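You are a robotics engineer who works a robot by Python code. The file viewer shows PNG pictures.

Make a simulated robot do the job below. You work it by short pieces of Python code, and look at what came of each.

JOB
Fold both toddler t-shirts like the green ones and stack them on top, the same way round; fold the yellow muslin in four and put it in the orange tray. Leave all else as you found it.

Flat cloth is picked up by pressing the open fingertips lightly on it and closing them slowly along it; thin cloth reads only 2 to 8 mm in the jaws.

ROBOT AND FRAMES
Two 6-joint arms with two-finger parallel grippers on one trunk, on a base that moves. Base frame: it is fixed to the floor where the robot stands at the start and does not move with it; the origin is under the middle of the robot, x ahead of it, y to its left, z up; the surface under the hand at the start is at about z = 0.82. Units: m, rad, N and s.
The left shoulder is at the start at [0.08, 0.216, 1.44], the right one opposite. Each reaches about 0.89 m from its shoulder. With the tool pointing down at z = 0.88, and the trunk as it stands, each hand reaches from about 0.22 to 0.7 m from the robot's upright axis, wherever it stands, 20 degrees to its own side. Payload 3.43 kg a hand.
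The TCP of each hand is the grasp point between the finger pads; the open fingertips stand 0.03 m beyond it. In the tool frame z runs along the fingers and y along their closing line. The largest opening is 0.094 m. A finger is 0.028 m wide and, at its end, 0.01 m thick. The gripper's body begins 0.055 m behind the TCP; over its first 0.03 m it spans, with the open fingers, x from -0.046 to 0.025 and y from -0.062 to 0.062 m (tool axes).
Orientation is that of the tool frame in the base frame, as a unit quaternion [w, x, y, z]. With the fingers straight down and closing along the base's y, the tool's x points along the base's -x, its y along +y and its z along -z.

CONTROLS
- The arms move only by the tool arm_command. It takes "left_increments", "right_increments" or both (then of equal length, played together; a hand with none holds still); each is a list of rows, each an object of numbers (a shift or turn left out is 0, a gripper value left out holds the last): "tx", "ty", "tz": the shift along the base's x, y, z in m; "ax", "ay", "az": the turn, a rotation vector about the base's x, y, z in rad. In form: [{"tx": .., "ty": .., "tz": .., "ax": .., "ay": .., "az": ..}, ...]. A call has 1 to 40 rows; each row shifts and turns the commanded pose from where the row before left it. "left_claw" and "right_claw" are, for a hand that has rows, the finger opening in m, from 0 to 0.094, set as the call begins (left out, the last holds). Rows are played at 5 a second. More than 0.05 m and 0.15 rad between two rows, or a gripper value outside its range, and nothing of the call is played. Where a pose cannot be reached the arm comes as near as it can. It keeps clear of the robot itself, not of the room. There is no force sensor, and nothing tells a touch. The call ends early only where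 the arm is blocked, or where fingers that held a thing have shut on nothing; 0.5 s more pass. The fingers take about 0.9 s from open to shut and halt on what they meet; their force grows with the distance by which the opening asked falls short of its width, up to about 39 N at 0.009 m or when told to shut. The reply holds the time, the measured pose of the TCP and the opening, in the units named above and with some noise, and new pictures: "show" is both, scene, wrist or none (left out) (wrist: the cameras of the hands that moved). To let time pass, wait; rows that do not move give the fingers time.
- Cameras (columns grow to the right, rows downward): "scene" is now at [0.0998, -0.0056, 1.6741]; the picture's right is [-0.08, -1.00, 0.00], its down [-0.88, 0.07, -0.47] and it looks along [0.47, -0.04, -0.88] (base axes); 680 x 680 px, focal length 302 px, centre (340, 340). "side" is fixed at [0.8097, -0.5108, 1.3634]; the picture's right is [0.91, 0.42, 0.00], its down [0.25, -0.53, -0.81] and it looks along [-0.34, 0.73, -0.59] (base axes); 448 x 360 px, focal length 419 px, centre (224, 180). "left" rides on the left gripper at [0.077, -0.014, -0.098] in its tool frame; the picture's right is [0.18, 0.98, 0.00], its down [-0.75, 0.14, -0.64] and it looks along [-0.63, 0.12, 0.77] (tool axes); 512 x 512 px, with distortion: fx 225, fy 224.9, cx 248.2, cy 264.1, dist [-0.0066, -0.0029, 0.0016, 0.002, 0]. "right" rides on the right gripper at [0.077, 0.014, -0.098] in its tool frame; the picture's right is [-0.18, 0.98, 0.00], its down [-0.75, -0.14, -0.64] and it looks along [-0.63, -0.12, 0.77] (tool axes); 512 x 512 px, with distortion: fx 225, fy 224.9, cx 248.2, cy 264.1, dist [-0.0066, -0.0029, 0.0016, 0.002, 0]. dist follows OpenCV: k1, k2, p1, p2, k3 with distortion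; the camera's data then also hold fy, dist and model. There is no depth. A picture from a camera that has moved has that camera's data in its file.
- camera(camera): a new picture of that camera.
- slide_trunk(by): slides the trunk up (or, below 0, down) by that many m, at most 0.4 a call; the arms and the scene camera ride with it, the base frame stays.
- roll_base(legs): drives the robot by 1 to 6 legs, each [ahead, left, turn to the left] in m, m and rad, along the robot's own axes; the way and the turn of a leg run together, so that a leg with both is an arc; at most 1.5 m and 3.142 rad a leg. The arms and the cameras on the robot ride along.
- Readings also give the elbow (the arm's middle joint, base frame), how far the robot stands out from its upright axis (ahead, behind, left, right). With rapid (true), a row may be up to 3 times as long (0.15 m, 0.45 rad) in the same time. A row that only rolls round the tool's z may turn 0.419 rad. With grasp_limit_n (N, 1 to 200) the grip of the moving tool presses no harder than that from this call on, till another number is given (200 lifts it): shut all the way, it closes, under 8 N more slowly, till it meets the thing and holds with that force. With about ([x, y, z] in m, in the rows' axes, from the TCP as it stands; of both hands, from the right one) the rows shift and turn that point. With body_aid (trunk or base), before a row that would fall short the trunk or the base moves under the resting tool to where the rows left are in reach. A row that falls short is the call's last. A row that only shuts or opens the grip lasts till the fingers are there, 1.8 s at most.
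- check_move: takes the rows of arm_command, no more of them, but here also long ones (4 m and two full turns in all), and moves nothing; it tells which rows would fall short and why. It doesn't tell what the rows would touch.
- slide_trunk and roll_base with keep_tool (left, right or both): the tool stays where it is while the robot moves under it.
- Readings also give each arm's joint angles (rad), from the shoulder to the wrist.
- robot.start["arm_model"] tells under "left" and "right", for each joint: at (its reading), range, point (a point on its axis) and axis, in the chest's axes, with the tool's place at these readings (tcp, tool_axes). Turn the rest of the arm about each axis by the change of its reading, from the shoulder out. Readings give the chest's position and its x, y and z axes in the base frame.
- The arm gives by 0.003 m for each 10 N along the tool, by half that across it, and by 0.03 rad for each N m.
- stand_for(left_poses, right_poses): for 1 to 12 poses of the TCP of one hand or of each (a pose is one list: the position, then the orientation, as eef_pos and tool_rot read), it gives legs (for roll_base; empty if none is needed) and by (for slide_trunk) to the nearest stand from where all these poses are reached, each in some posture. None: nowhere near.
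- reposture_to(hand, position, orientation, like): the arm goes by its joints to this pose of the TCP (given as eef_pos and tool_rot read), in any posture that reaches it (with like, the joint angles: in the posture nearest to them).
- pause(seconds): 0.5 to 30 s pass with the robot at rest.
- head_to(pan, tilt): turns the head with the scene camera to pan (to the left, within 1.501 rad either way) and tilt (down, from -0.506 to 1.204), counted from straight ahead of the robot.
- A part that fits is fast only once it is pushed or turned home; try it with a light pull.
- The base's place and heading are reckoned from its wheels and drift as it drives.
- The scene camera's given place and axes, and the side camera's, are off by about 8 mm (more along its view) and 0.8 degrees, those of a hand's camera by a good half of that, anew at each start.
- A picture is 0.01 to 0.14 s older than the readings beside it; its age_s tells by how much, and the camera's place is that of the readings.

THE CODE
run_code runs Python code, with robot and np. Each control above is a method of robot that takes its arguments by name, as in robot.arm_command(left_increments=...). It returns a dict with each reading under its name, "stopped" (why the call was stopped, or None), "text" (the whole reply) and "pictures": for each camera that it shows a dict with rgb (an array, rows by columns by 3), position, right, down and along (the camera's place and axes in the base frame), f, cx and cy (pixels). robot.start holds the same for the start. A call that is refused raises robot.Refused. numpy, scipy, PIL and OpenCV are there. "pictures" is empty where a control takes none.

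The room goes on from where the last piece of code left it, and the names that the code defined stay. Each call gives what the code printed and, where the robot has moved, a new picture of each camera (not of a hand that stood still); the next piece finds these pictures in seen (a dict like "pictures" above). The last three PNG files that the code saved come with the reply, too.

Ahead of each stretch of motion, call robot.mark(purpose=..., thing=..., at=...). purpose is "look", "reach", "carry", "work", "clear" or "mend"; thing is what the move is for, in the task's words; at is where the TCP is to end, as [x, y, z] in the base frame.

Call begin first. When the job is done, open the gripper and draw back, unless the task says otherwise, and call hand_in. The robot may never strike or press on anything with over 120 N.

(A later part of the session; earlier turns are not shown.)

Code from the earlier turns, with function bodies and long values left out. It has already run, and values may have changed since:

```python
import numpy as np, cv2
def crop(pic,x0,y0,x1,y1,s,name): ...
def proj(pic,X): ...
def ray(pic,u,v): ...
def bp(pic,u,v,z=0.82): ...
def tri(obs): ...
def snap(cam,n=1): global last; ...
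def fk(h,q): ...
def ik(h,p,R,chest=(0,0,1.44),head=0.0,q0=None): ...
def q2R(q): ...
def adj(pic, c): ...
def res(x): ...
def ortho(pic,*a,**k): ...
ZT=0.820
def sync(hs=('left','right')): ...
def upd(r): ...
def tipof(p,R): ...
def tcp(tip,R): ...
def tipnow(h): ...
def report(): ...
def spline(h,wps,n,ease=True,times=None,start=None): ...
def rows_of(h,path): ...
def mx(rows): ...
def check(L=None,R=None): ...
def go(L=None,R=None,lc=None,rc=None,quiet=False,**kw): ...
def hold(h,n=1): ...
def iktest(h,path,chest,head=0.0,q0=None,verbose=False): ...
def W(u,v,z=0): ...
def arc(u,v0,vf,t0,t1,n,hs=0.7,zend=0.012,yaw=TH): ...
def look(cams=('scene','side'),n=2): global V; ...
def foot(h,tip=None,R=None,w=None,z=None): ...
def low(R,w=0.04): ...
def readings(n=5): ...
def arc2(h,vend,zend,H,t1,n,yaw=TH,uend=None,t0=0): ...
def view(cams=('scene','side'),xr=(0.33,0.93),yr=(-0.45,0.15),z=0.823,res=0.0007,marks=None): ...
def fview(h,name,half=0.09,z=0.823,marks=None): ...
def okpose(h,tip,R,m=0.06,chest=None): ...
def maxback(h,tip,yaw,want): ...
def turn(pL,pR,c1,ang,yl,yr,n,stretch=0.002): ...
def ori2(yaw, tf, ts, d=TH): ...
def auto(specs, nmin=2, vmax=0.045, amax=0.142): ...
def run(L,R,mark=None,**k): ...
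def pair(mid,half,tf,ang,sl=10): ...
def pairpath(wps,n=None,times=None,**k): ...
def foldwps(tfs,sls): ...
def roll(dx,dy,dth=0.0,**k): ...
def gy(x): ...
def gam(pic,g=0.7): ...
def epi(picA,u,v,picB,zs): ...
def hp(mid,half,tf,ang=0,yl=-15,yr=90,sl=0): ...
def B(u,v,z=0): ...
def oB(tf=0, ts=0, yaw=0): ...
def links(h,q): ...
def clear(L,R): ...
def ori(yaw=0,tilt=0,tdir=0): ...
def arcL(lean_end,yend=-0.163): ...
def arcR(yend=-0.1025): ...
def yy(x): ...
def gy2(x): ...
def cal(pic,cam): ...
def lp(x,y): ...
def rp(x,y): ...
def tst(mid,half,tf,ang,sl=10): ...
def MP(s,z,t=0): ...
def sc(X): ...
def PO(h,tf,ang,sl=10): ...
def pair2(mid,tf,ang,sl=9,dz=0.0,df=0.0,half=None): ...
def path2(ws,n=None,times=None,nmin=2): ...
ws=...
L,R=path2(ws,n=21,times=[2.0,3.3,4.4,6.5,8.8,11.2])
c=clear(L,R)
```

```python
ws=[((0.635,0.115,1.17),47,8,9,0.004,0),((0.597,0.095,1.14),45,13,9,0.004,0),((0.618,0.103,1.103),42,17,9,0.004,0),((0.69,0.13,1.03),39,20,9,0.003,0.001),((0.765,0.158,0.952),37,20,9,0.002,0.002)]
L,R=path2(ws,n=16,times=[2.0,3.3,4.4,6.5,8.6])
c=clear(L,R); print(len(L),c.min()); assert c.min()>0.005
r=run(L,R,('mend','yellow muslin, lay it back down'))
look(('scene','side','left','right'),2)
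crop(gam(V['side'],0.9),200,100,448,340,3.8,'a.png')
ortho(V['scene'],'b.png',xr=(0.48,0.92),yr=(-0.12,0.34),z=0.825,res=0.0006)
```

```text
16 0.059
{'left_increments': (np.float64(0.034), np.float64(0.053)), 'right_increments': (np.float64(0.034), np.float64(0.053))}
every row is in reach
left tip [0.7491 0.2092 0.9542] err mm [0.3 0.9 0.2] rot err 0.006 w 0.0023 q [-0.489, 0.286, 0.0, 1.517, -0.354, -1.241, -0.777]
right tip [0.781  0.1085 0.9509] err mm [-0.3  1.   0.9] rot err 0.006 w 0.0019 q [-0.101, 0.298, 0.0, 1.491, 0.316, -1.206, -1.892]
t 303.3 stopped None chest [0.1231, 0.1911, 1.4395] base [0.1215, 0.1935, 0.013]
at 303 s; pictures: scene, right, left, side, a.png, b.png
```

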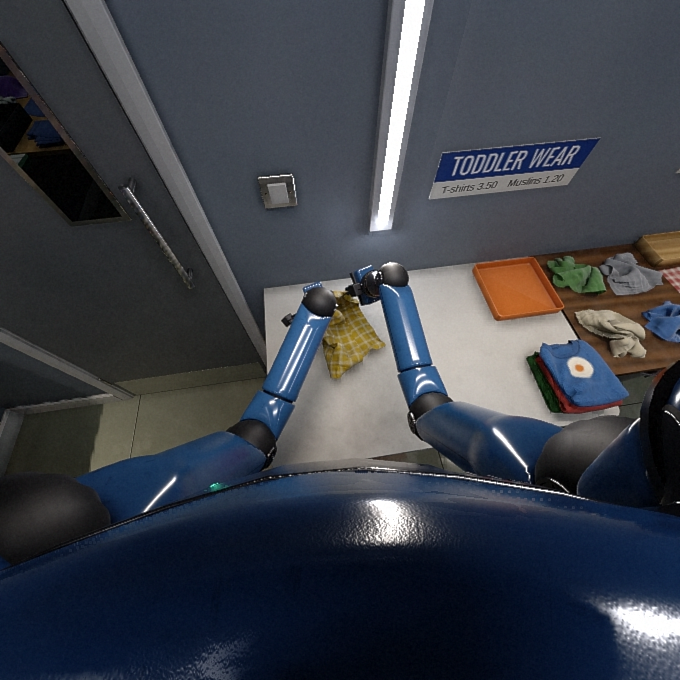

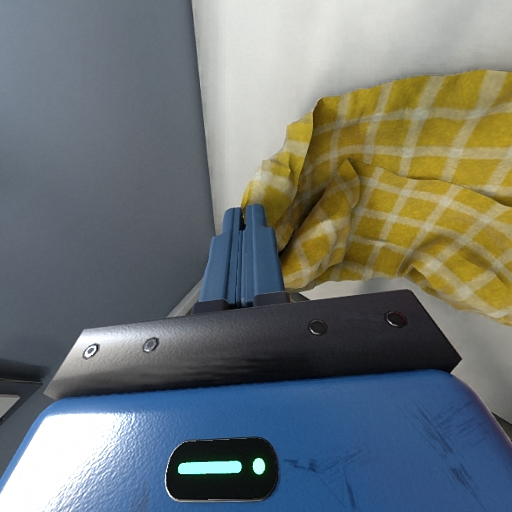

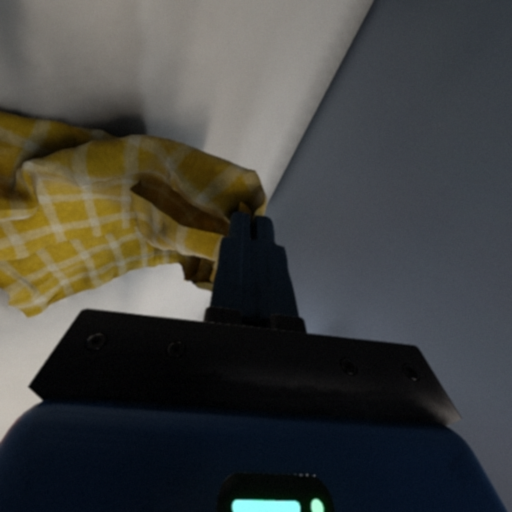

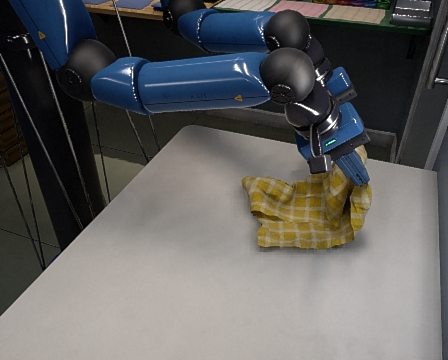

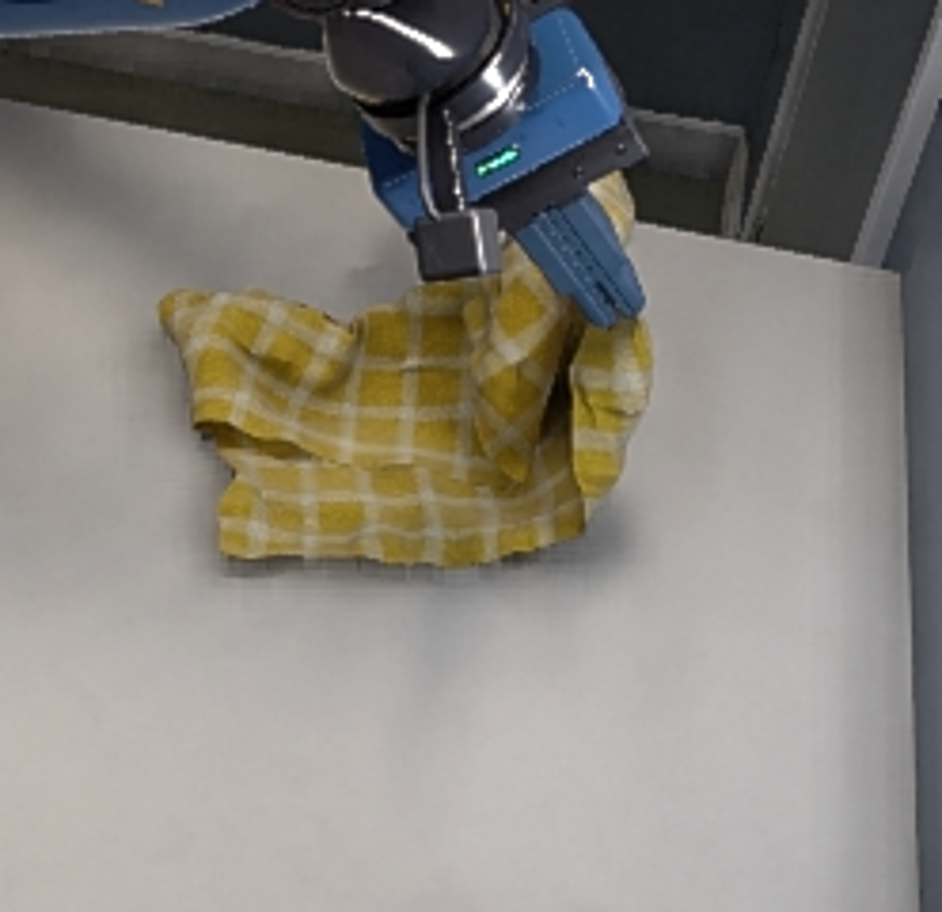

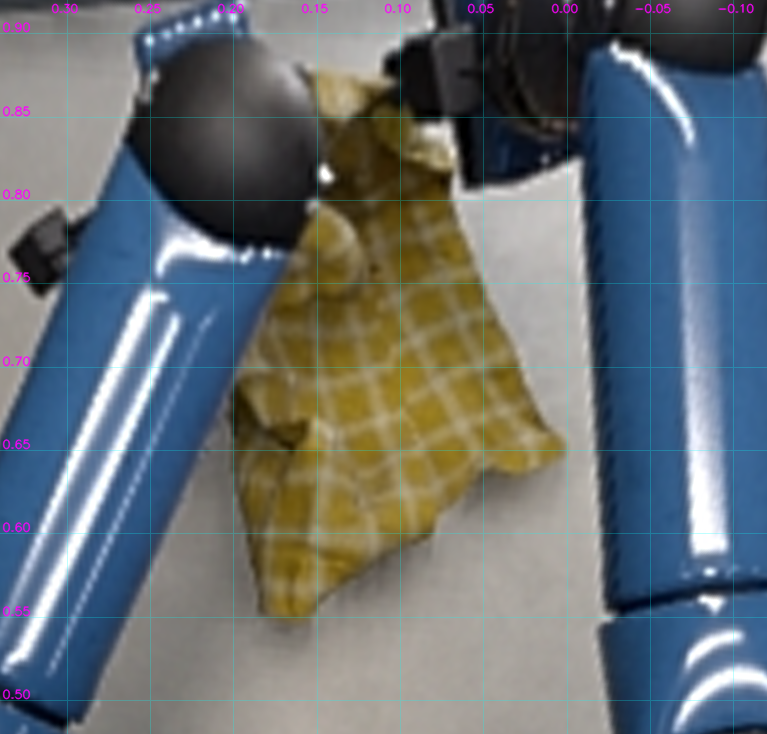

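```python
ws=[((0.812,0.177,0.895),37,20,9,0.001,0.003),((0.85,0.191,0.843),37,20,9,0,0.004)]
L,R=path2(ws,n=6)
c=clear(L,R); print(len(L),c.min()); assert c.min()>0.005
r=run(L,R,('mend','yellow muslin, lay it back down'))
look(('scene','side','left','right'),2)
crop(gam(V['side'],0.9),200,100,448,340,3.8,'a.png')
ortho(V['scene'],'b.png',xr=(0.48,0.92),yr=(-0.12,0.34),z=0.825,res=0.0006)
```

```text
6 0.059
{'left_increments': (np.float64(0.03), np.float64(0.0)), 'right_increments': (np.float64(0.028), np.float64(0.0))}
every row is in reach
left tip [0.8364 0.2428 0.8429] err mm [ 0.7  0.7 -0.1] rot err 0.004 w 0.0023 q [-0.354, 0.578, 0.0, 0.7, -0.407, -0.702, -0.693]
right tip [0.8643 0.1404 0.8439] err mm [-0.1  0.7  0.9] rot err 0.008 w 0.0019 q [-0.143, 0.777, 0.0, 0.323, 0.536, -0.552, -2.208]
t 305.5 stopped None chest [0.1234, 0.1911, 1.4395] base [0.1214, 0.1935, 0.013]
at 306 s; pictures: scene, right, left, side, a.png, b.png
```

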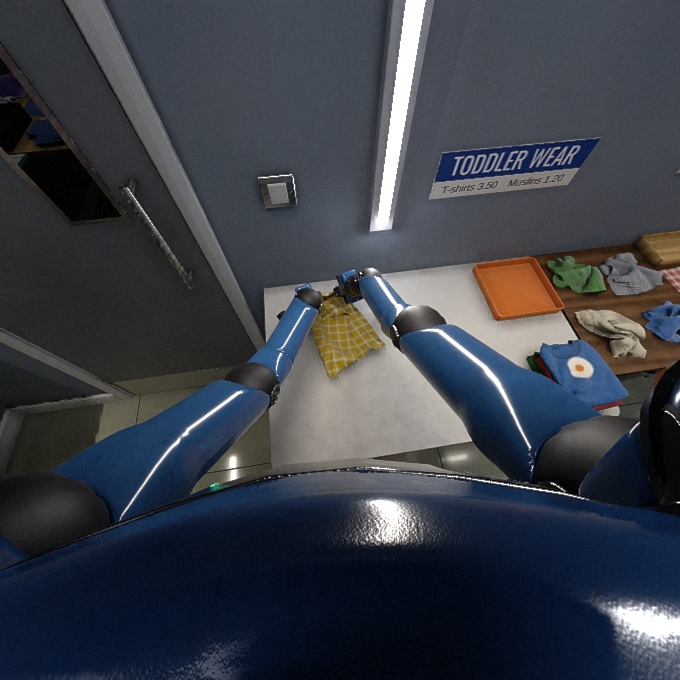

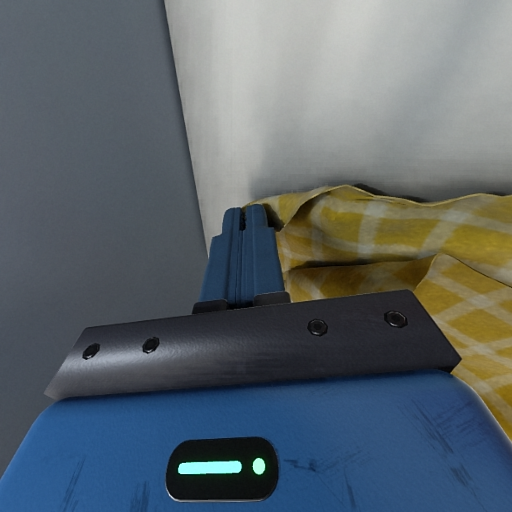

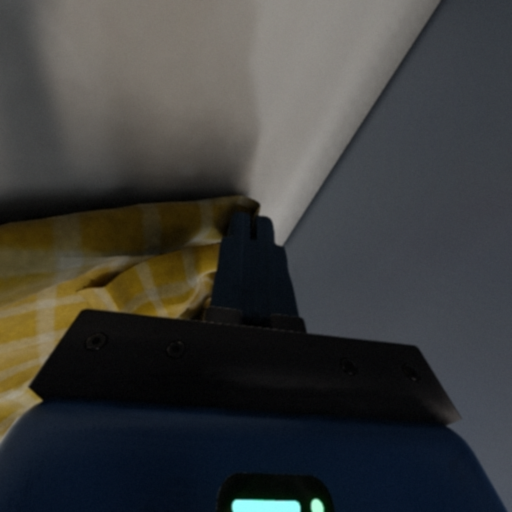

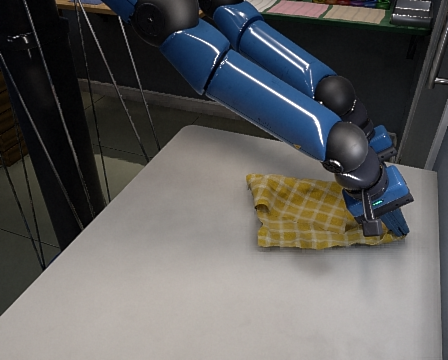

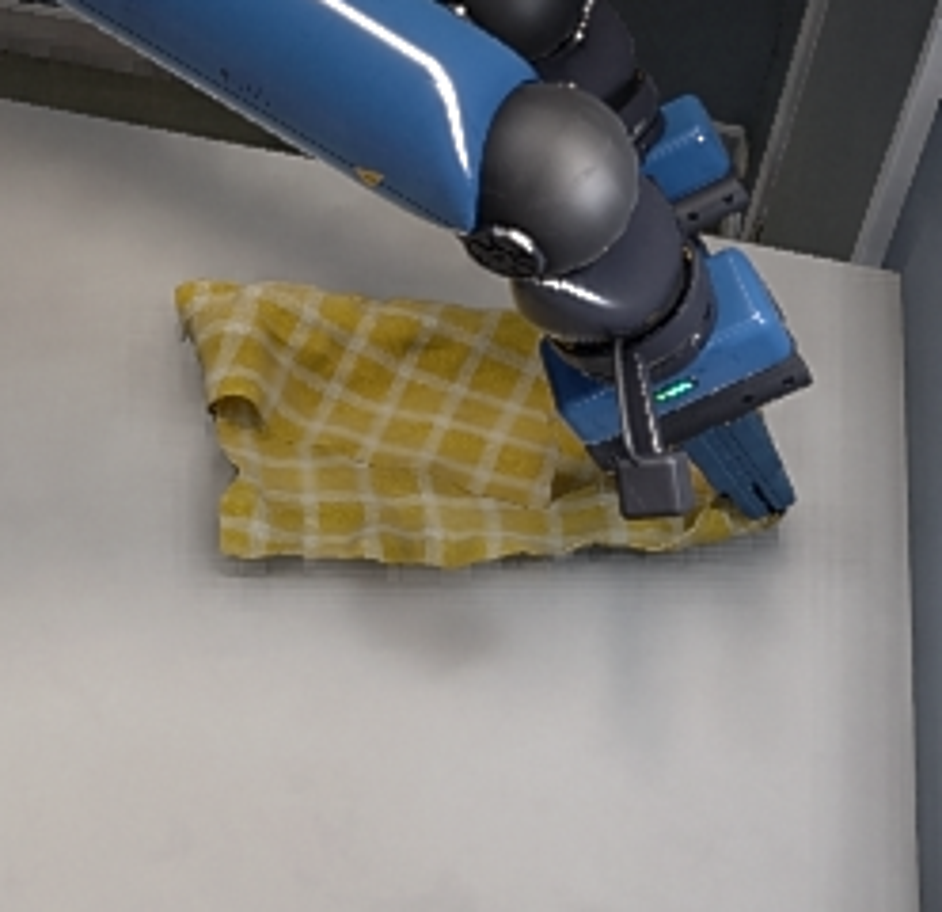

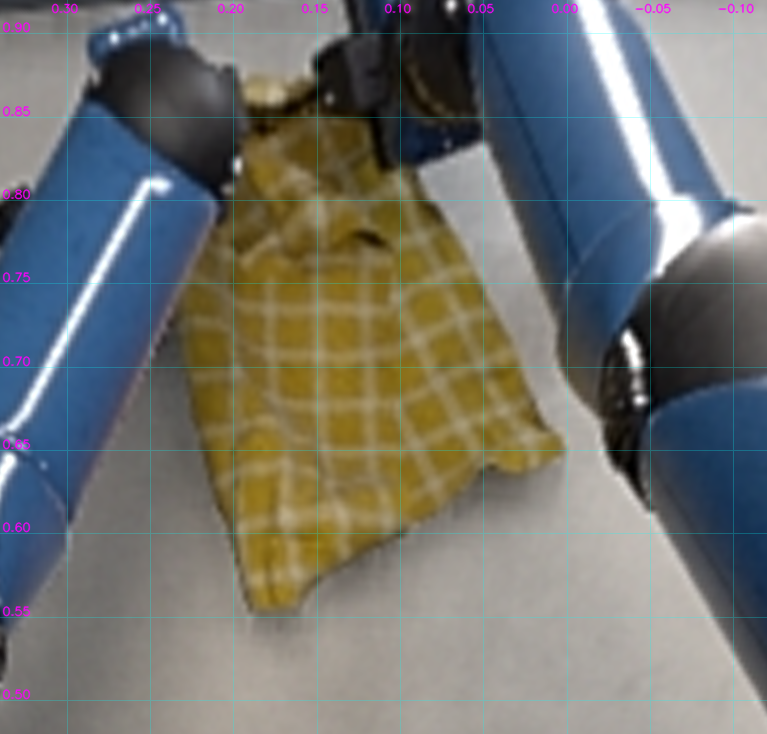

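```python
ws=[((0.849,0.1905,0.849),37,20,9,0,0.004),((0.835,0.185,0.875),35,20,9,0,0.003),((0.76,0.16,0.905),22,21,9,0,0,0.062),((0.655,0.14,0.905),7,23,9,0,0,0.07),((0.60,0.125,0.885),0,25,9,0,0,0.072)]
L,R=path2(ws,n=13,times=[1.8,3,5,7.3,9])
c=clear(L,R); print(len(L),c.min()); assert c.min()>0.005
r=run(L,R,('mend','yellow muslin, loose corner','right'),lc=0.026,rc=0.026)
look(('scene','side','left','right'),3)
crop(gam(V['side'],0.9),225,150,425,270,4.8,'a.png')
ortho(gam(V['left'],0.7),'b.png',xr=(0.52,0.90),yr=(-0.04,0.30),z=0.826,res=0.0005)
ortho(gam(V['right'],0.8),'c.png',xr=(0.52,0.90),yr=(-0.04,0.30),z=0.826,res=0.0005)
```

```text
13 0.059
{'left_increments': (np.float64(0.041), np.float64(0.099)), 'right_increments': (np.float64(0.037), np.float64(0.099))}
every row is in reach
left tip [0.5704 0.1916 0.8846] err mm [ 0.8  1.3 -0.4] rot err 0.001 w 0.0262 q [-0.485, 0.119, 0.0, 1.67, 0.096, -1.663, -0.642]
right tip [0.6306 0.0608 0.8854] err mm [0.3 1.1 0.4] rot err 0.005 w 0.0258 q [-0.106, 0.25, 0.0, 1.501, 0.154, -1.799, -1.864]
t 309.4 stopped None chest [0.1234, 0.1912, 1.4395] base [0.1215, 0.1934, 0.013]
at 309 s; pictures: scene, right, left, side, a.png, b.png, c.png
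```

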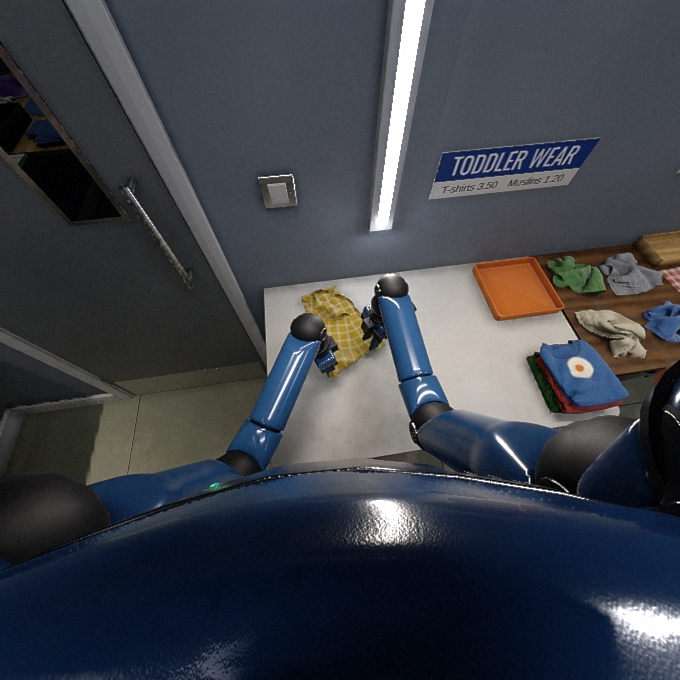

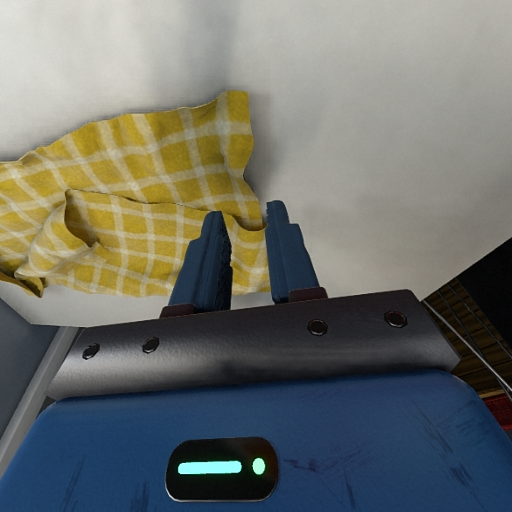

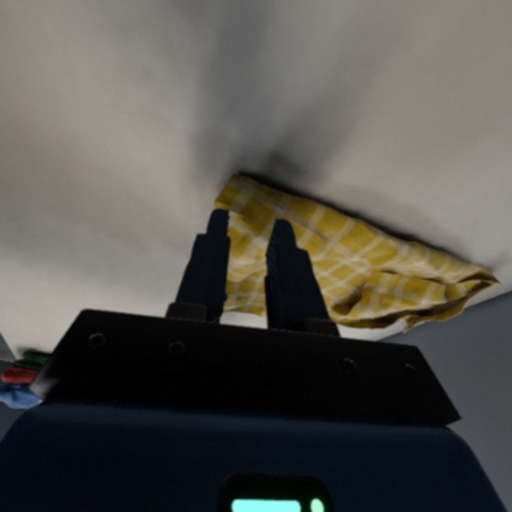

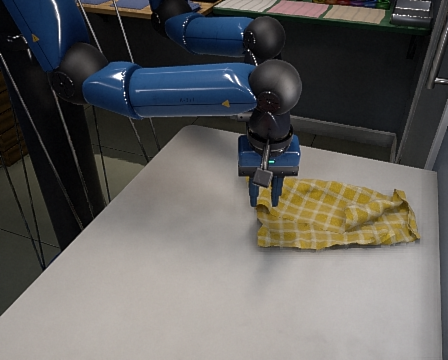

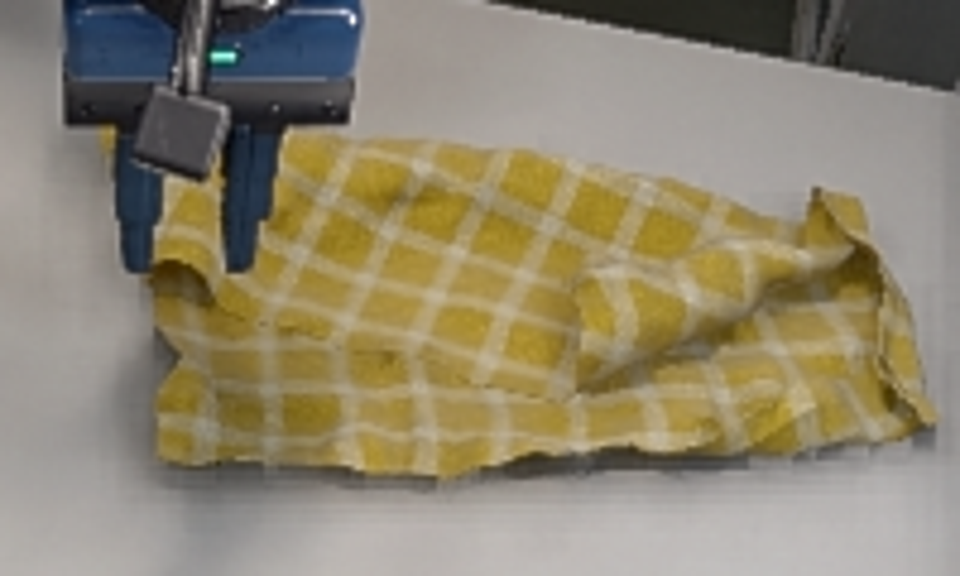

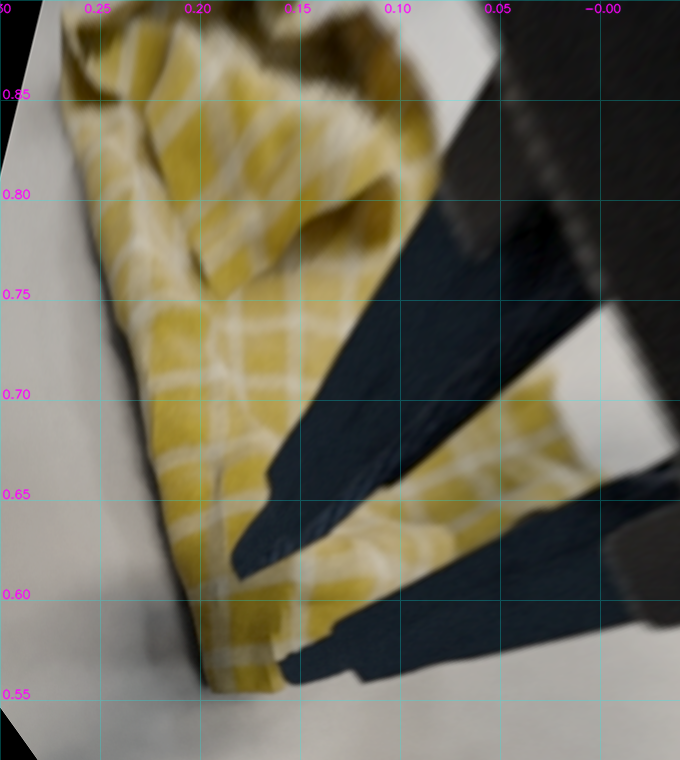

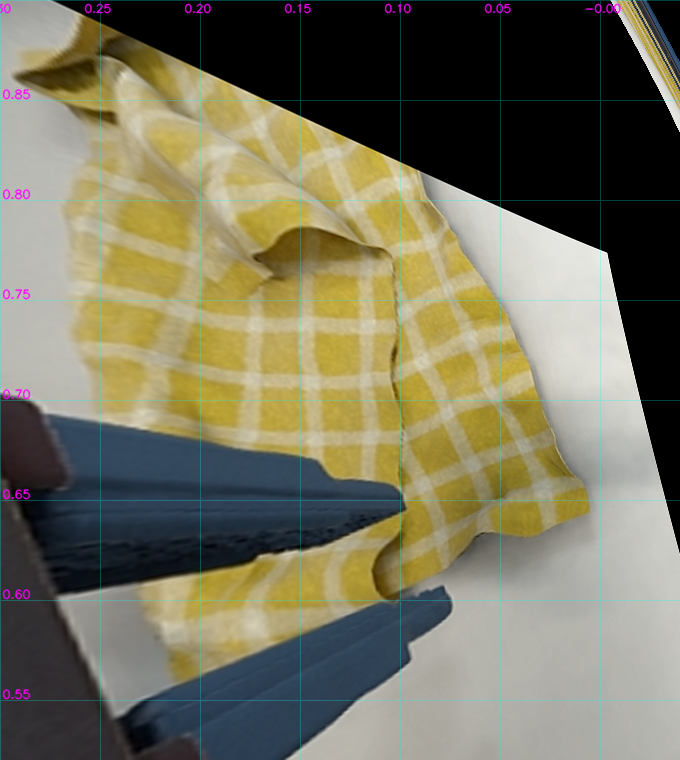

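```python
look(('side','right'),8)
crop(gam(V['side'],0.8),245,185,295,255,12,'a.png')
crop(gam(V['right'],0.7),205,165,295,275,8,'b.png')
for nm,a_,b_ in [('corner',(256.5,207.5),(266,227.5)),('top',(261,204),(254,231)),('foot',(270,213),(237,220)),('Tcorner',(258,245),(247.5,92))]:
    print(nm,tri([(V['side'],*a_),(V['right'],*b_)]))
```

```text
corner (array([0.60013005, 0.11052092, 0.8203002 ]), [0.002748125291367716, 0.0027481252913677356])
top (array([0.61339033, 0.10363787, 0.83796294]), [0.0005929942374064186, 0.0005929942374063332])
foot (array([0.62761143, 0.11802961, 0.80848379]), [0.0017326268370833043, 0.0017326268370833325])
Tcorner (array([0.64546452, 0.0046349 , 0.83031399]), [0.0008816855792003005, 0.0008816855792003555])
at 309 s; pictures: a.png, b.png
```

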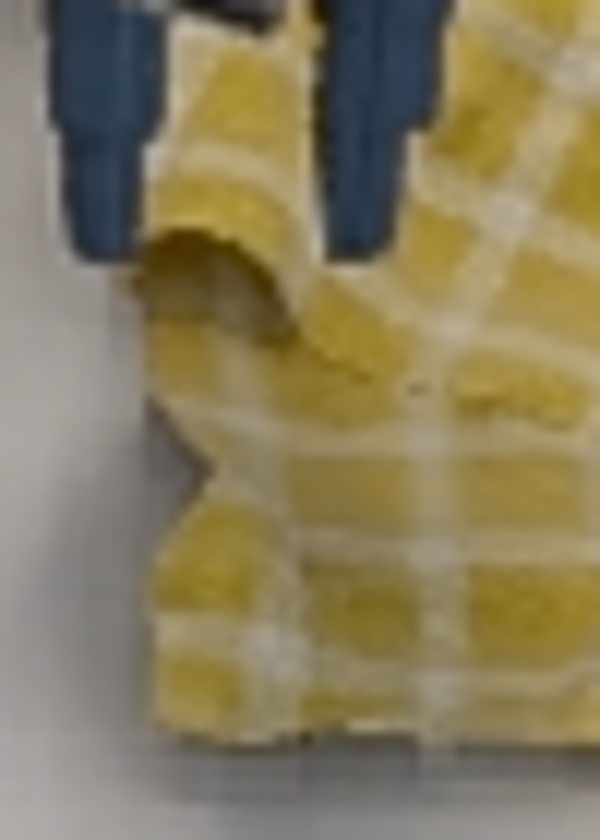

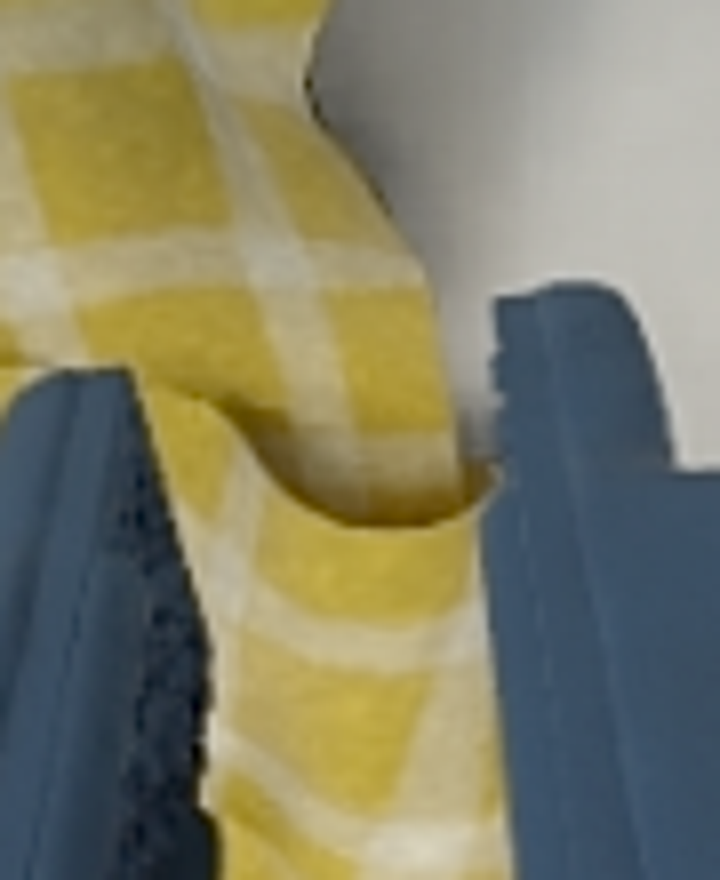

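```python
Rr=ori2(22+90,0,3,22); g=np.array([0.609,0.1155,0.8245]); d=np.array([np.cos(np.radians(22)),np.sin(np.radians(22)),0])
wl=[(np.array([0.555,0.215,0.885]),ori2(25-90,0,-11,25))]
wr=[(g+[0.003,-0.008,0.032],Rr),(g,Rr)]
L=spline('left',wl,6); R=spline('right',wr,6)
c=clear(L,R); print(c); assert c.min()>0.005
r=run(L,R,('mend','yellow muslin, loose corner','right'),rc=0.036)
R=spline('right',[(g+0.008*d,Rr)],5,ease=False)
r=run(None,R,None,rc=0.0)
look(('right','side'),3)
crop(gam(V['right'],0.8),120,110,340,320,4.2,'a.png')
```

```text
[0.086 0.072 0.061 0.057 0.059 0.061]
{'left_increments': (np.float64(0.006), np.float64(0.007)), 'right_increments': (np.float64(0.019), np.float64(0.036))}
every row is in reach
left tip [0.556  0.2154 0.8847] err mm [ 0.9  0.3 -0.2] rot err 0.004 w 0.0262 q [-0.435, 0.037, 0.0, 1.766, 0.122, -1.655, -0.691]
right tip [0.6089 0.1163 0.8249] err mm [-0.1  0.9  0.4] rot err 0.004 w 0.0361 q [-0.297, 0.206, 0.0, 1.381, 0.051, -1.59, -1.649]
t 311.2 stopped None chest [0.1236, 0.191, 1.4395] base [0.1215, 0.1934, 0.013]
{'right_increments': (np.float64(0.002), np.float64(0.0))}
every row is in reach
left tip [0.5556 0.2154 0.8847] err mm [ 0.5  0.3 -0.2] rot err 0.004 w 0.0262 q [-0.435, 0.037, 0.0, 1.766, 0.122, -1.655, -0.691]
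right tip [0.6165 0.1197 0.8251] err mm [0.1 1.3 0.6] rot err 0.002 w 0.0065 q [-0.298, 0.23, 0.0, 1.346, 0.051, -1.583, -1.648]
t 312.6 stopped None chest [0.1234, 0.1911, 1.4395] base [0.1214, 0.1934, 0.013]
at 313 s; pictures: scene, right, left, side, a.png
```

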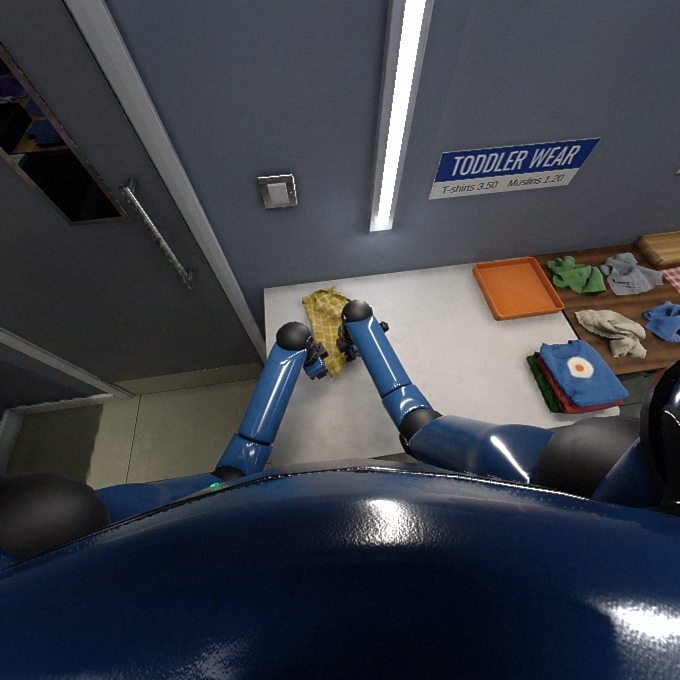

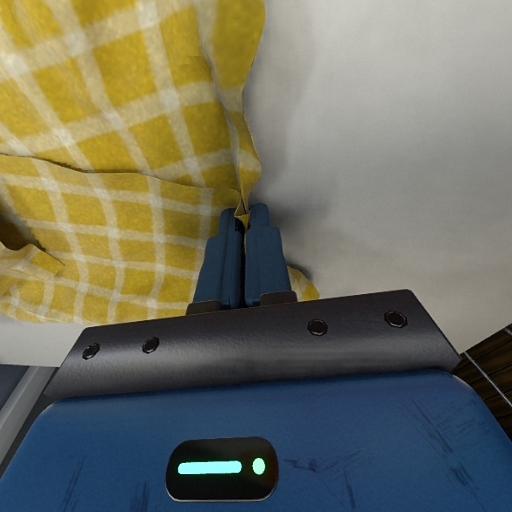

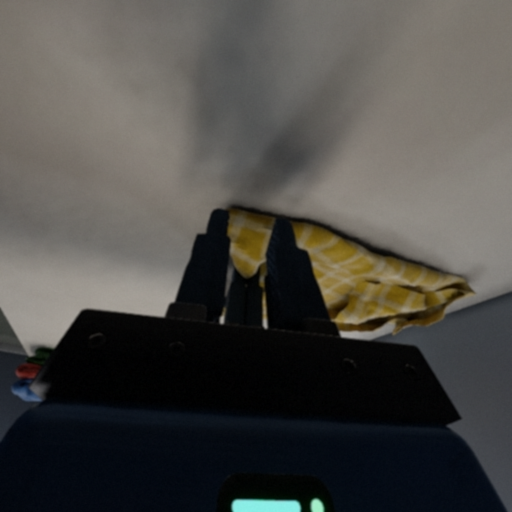

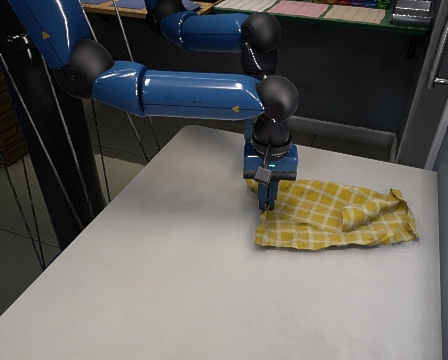

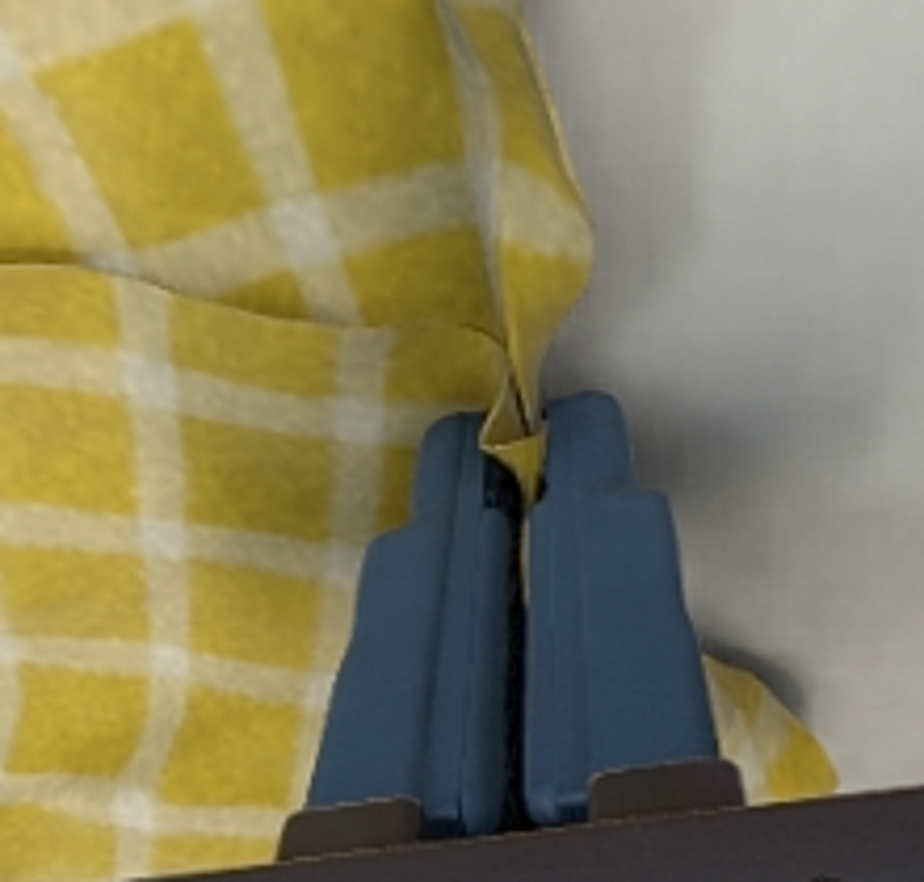

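```python
p0=tipnow('right')
R=spline('right',[(p0+[0,0,0.001],Rr),(p0+0.004*d+[0,0,0.024],Rr)],5,times=[2.6,5],ease=False)
r=run(None,R,('mend','yellow muslin, loose corner','right'),rc=0.028)
look(('right','side'),3)
crop(gam(V['right'],0.8),120,110,340,320,4.2,'a.png')
ortho(gam(V['right'],0.8),'b.png',xr=(0.56,0.70),yr=(0.03,0.17),z=0.825,res=0.0002,grid=0.02,marks=foot('right'))
```

```text
{'right_increments': (np.float64(0.013), np.float64(0.0))}
every row is in reach
left tip [0.5557 0.2154 0.8846] err mm [ 0.6  0.3 -0.3] rot err 0.004 w 0.0262 q [-0.435, 0.037, 0.0, 1.766, 0.122, -1.655, -0.691]
right tip [0.6201 0.1211 0.8492] err mm [-0.   1.2  0.7] rot err 0.002 w 0.0277 q [-0.3, 0.237, 0.0, 1.414, 0.051, -1.656, -1.642]
t 314.8 stopped None chest [0.1235, 0.1912, 1.4395] base [0.1214, 0.1934, 0.013]
at 315 s; pictures: scene, right, side, a.png, b.png
```

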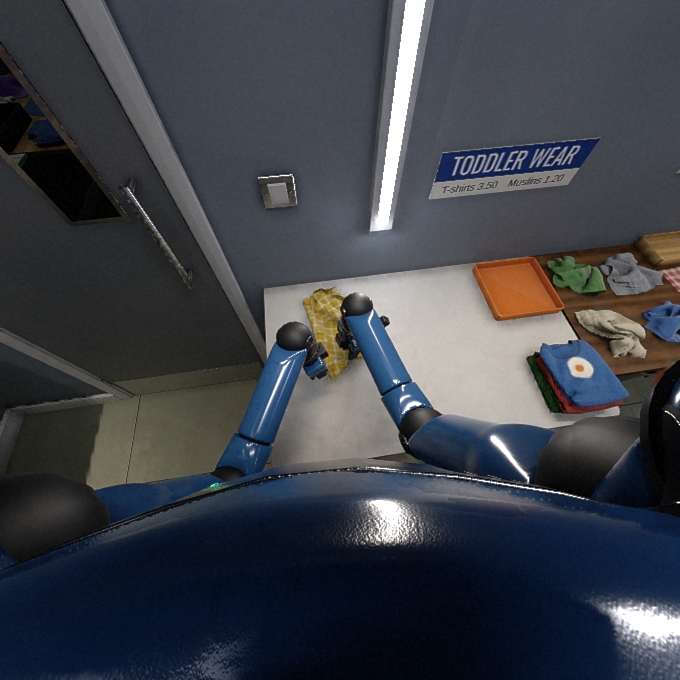

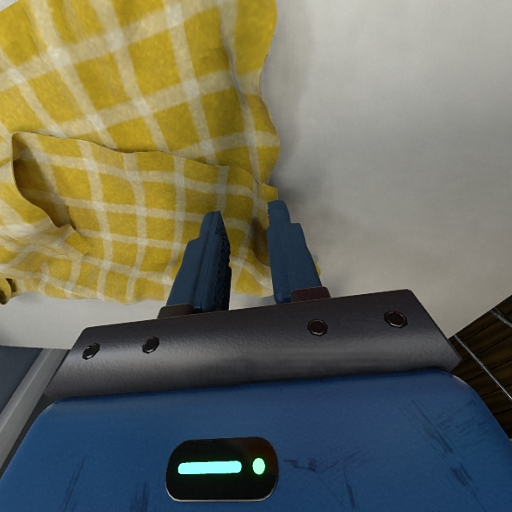

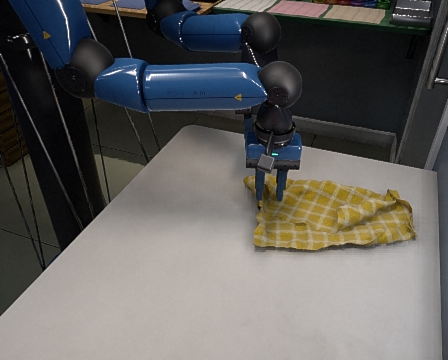

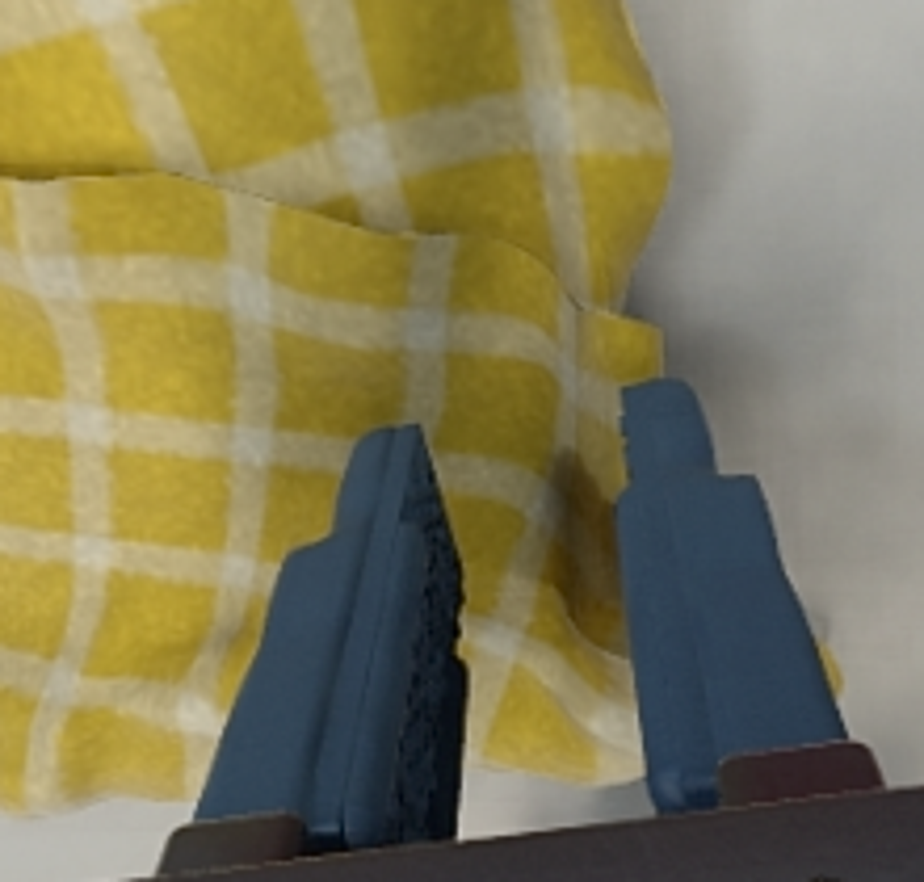

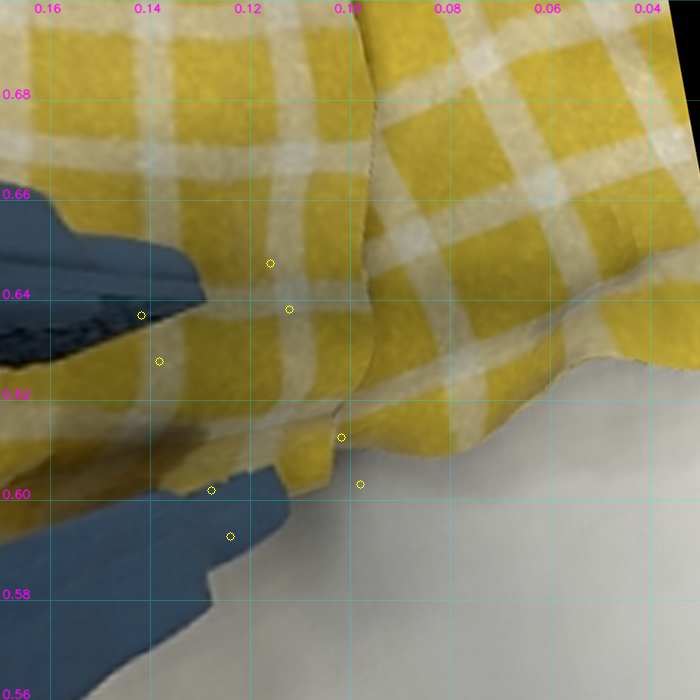

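```python
Rr=ori2(12+90,0,1,12); g=np.array([0.637,0.116,ZT+0.0003]); d=np.array([np.cos(np.radians(12)),np.sin(np.radians(12)),0])
R=spline('right',[(g+[-0.002,0.001,0.018],Rr),(g,Rr)],4)
c=clear(None,R); print(c); assert c.min()>0.005
r=run(None,R,('mend','yellow muslin, loose corner','right'),quiet=True)
R=spline('right',[(g+0.006*d,Rr)],5,ease=False)
r=run(None,R,None,rc=0.0)
R=spline('right',[(g+0.006*d+[0.004,-0.008,0.025],Rr)],2,ease=False)
r=run(None,R,None)
look(('right','side'),3)
crop(gam(V['right'],0.8),120,90,360,320,3.9,'a.png'); crop(gam(V['side'],0.8),230,165,330,260,9,'b.png')
```

```text
[0.062 0.062 0.064 0.065]
{'right_increments': (np.float64(0.015), np.float64(0.073))}
every row is in reach
{'right_increments': (np.float64(0.001), np.float64(0.0))}
every row is in reach
left tip [0.5552 0.2155 0.8848] err mm [ 0.1  0.4 -0.1] rot err 0.003 w 0.0262 q [-0.435, 0.037, 0.0, 1.766, 0.122, -1.655, -0.691]
right tip [0.6427 0.118  0.8221] err mm [-0.1  0.8  1.8] rot err 0.003 w 0.0019 q [-0.295, 0.305, 0.0, 1.23, 0.019, -1.536, -1.478]
t 317.3 stopped None chest [0.1228, 0.1912, 1.4395] base [0.1214, 0.1934, 0.013]
{'right_increments': (np.float64(0.013), np.float64(0.0))}
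every row is in reach
left tip [0.5555 0.2154 0.8848] err mm [ 0.4  0.3 -0.1] rot err 0.004 w 0.0262 q [-0.435, 0.037, 0.0, 1.766, 0.122, -1.655, -0.691]
right tip [0.6474 0.1102 0.8459] err mm [0.6 1.  0.6] rot err 0.003 w 0.0019 q [-0.276, 0.304, 0.0, 1.309, 0.019, -1.613, -1.496]
t 318.0 stopped None chest [0.1233, 0.1911, 1.4395] base [0.1215, 0.1934, 0.013]
at 318 s; pictures: scene, right, side, a.png, b.png
```

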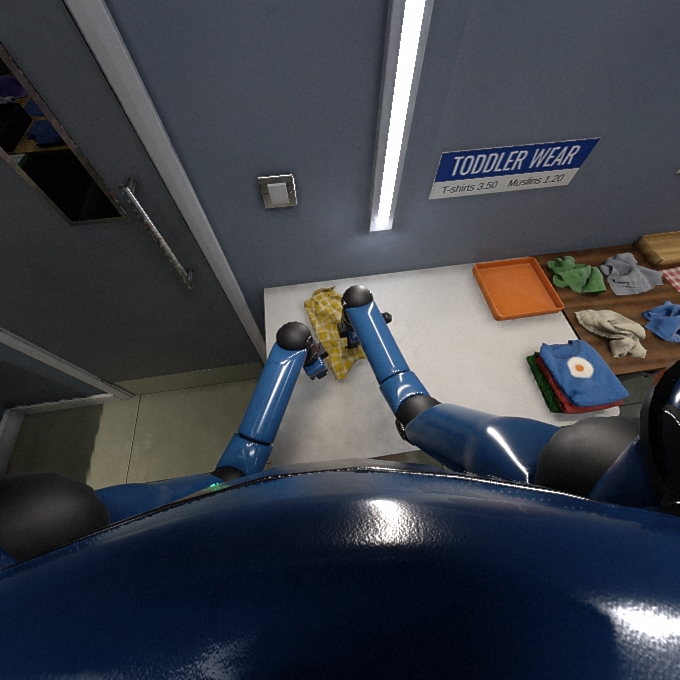

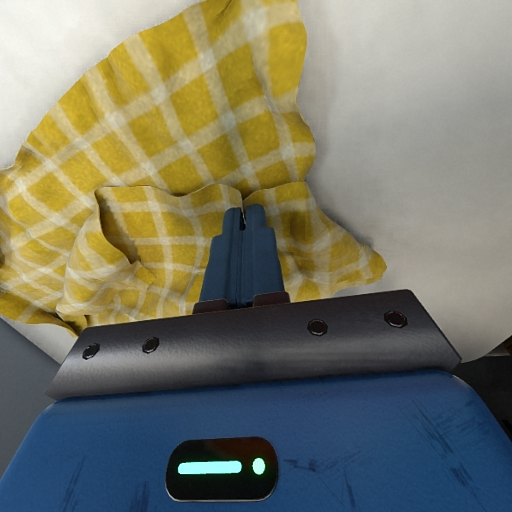

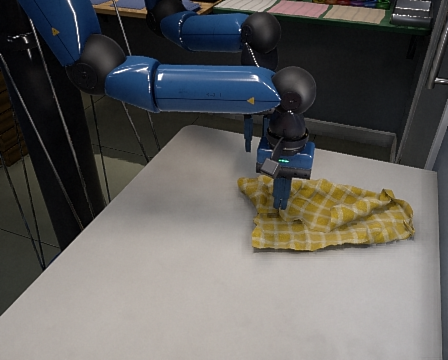

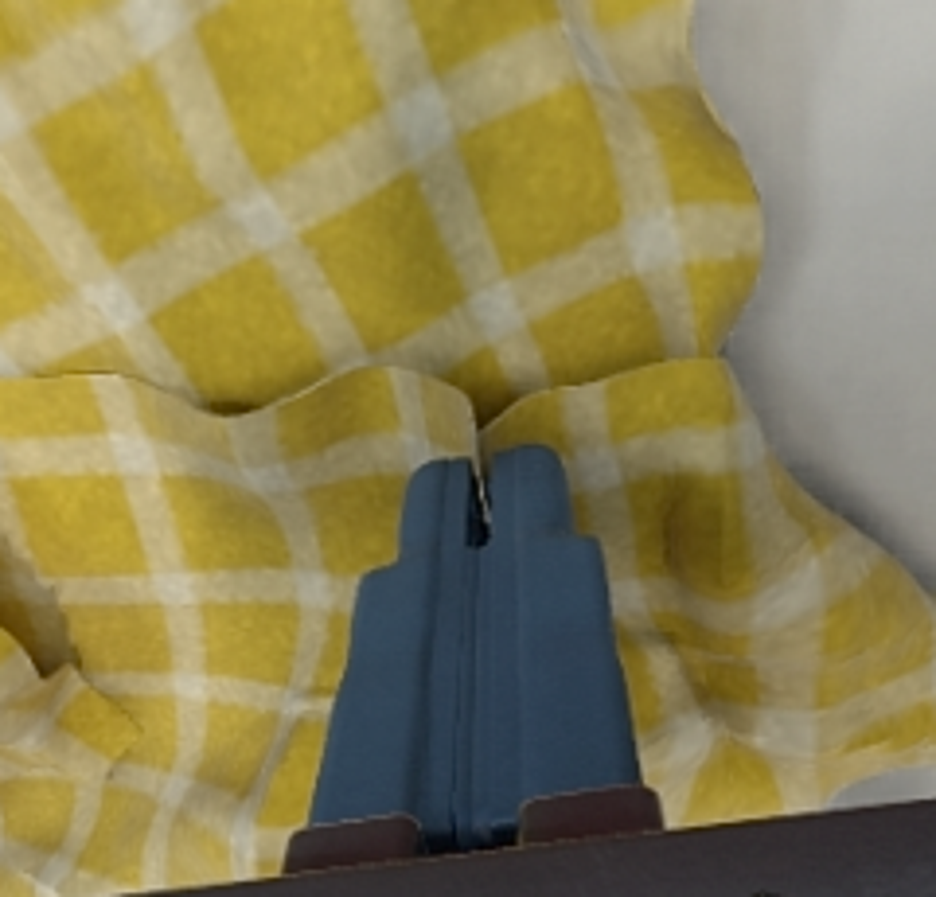

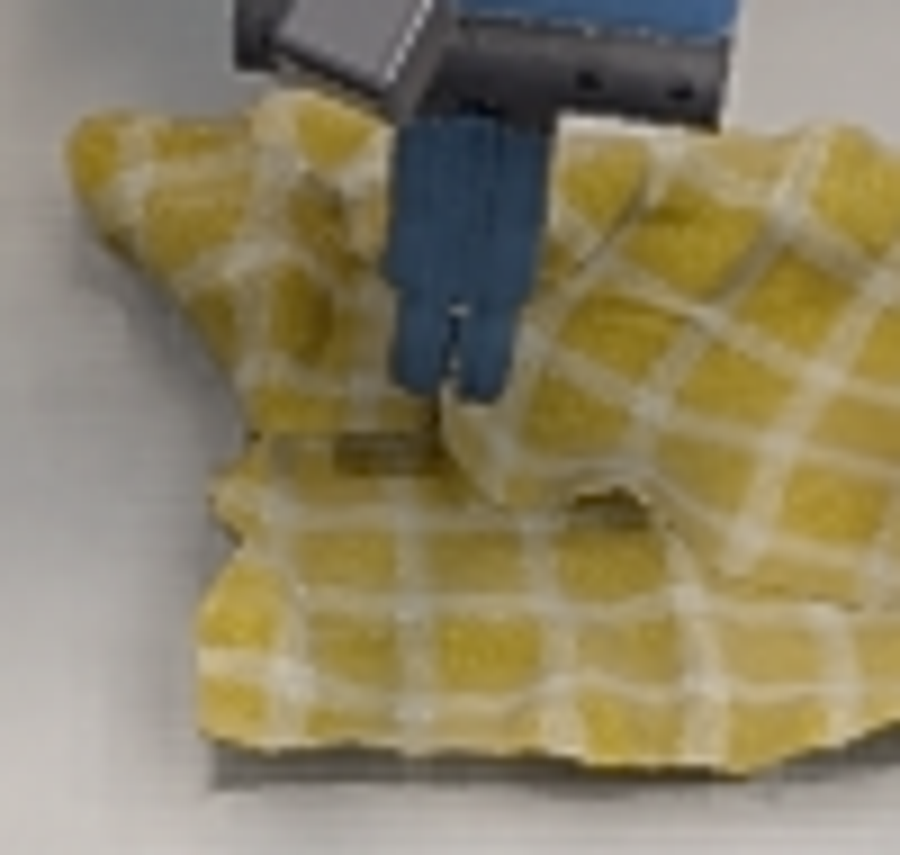

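```python
Tc=bp(V['side'],252.8,246.7,0.829); Te=bp(V['side'],300,249.3,0.826); print(Tc,Te)
e=(Te-Tc)*[1,1,0]; e/=np.linalg.norm(e); an=np.degrees(np.arctan2(e[1],e[0])); n_=np.array([-e[1],e[0],0]); print(an)
tg=Tc+0.05*e+0.016*n_; tg[2]=0.834; print(tg)
p0=tipnow('right')
wr=[(p0+(tg-p0)*0.2+[0,0,0.028],ori2(16+90,0,5,16)),(p0+(tg-p0)*0.6+[0,0,0.036],ori2(21+90,0,9,21)),(p0+(tg-p0)*0.92+[0,0,0.014],ori2(an+90,0,10,an)),(tg,ori2(an+90,0,10,an))]
L,R=auto({'right':(wr,None)},nmin=9)
r=run(None,R,('mend','yellow muslin, corner onto corner','right'))
look(('right','side','left','scene'),3)
crop(gam(V['right'],0.8),120,90,400,340,3.3,'a.png'); crop(gam(V['side'],0.9),225,150,425,280,4.8,'b.png')
```

```text
[ 0.63914604 -0.00158374  0.829     ] [0.71530162 0.03019794 0.826     ]
22.65202627968569
[0.67912694 0.03243871 0.834     ]
{'right_increments': (np.float64(0.019), np.float64(0.049))}
every row is in reach
left tip [0.5558 0.2154 0.8846] err mm [ 0.7  0.3 -0.3] rot err 0.004 w 0.0262 q [-0.435, 0.037, 0.0, 1.766, 0.122, -1.655, -0.691]
right tip [0.6798 0.0333 0.834 ] err mm [ 0.7  0.9 -0. ] rot err 0.002 w 0.0019 q [-0.031, 0.4, 0.0, 1.117, 0.164, -1.576, -1.929]
t 320.2 stopped None chest [0.1238, 0.1911, 1.4395] base [0.1214, 0.1934, 0.013]
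at 320 s; pictures: scene, right, side, a.png, b.png
```

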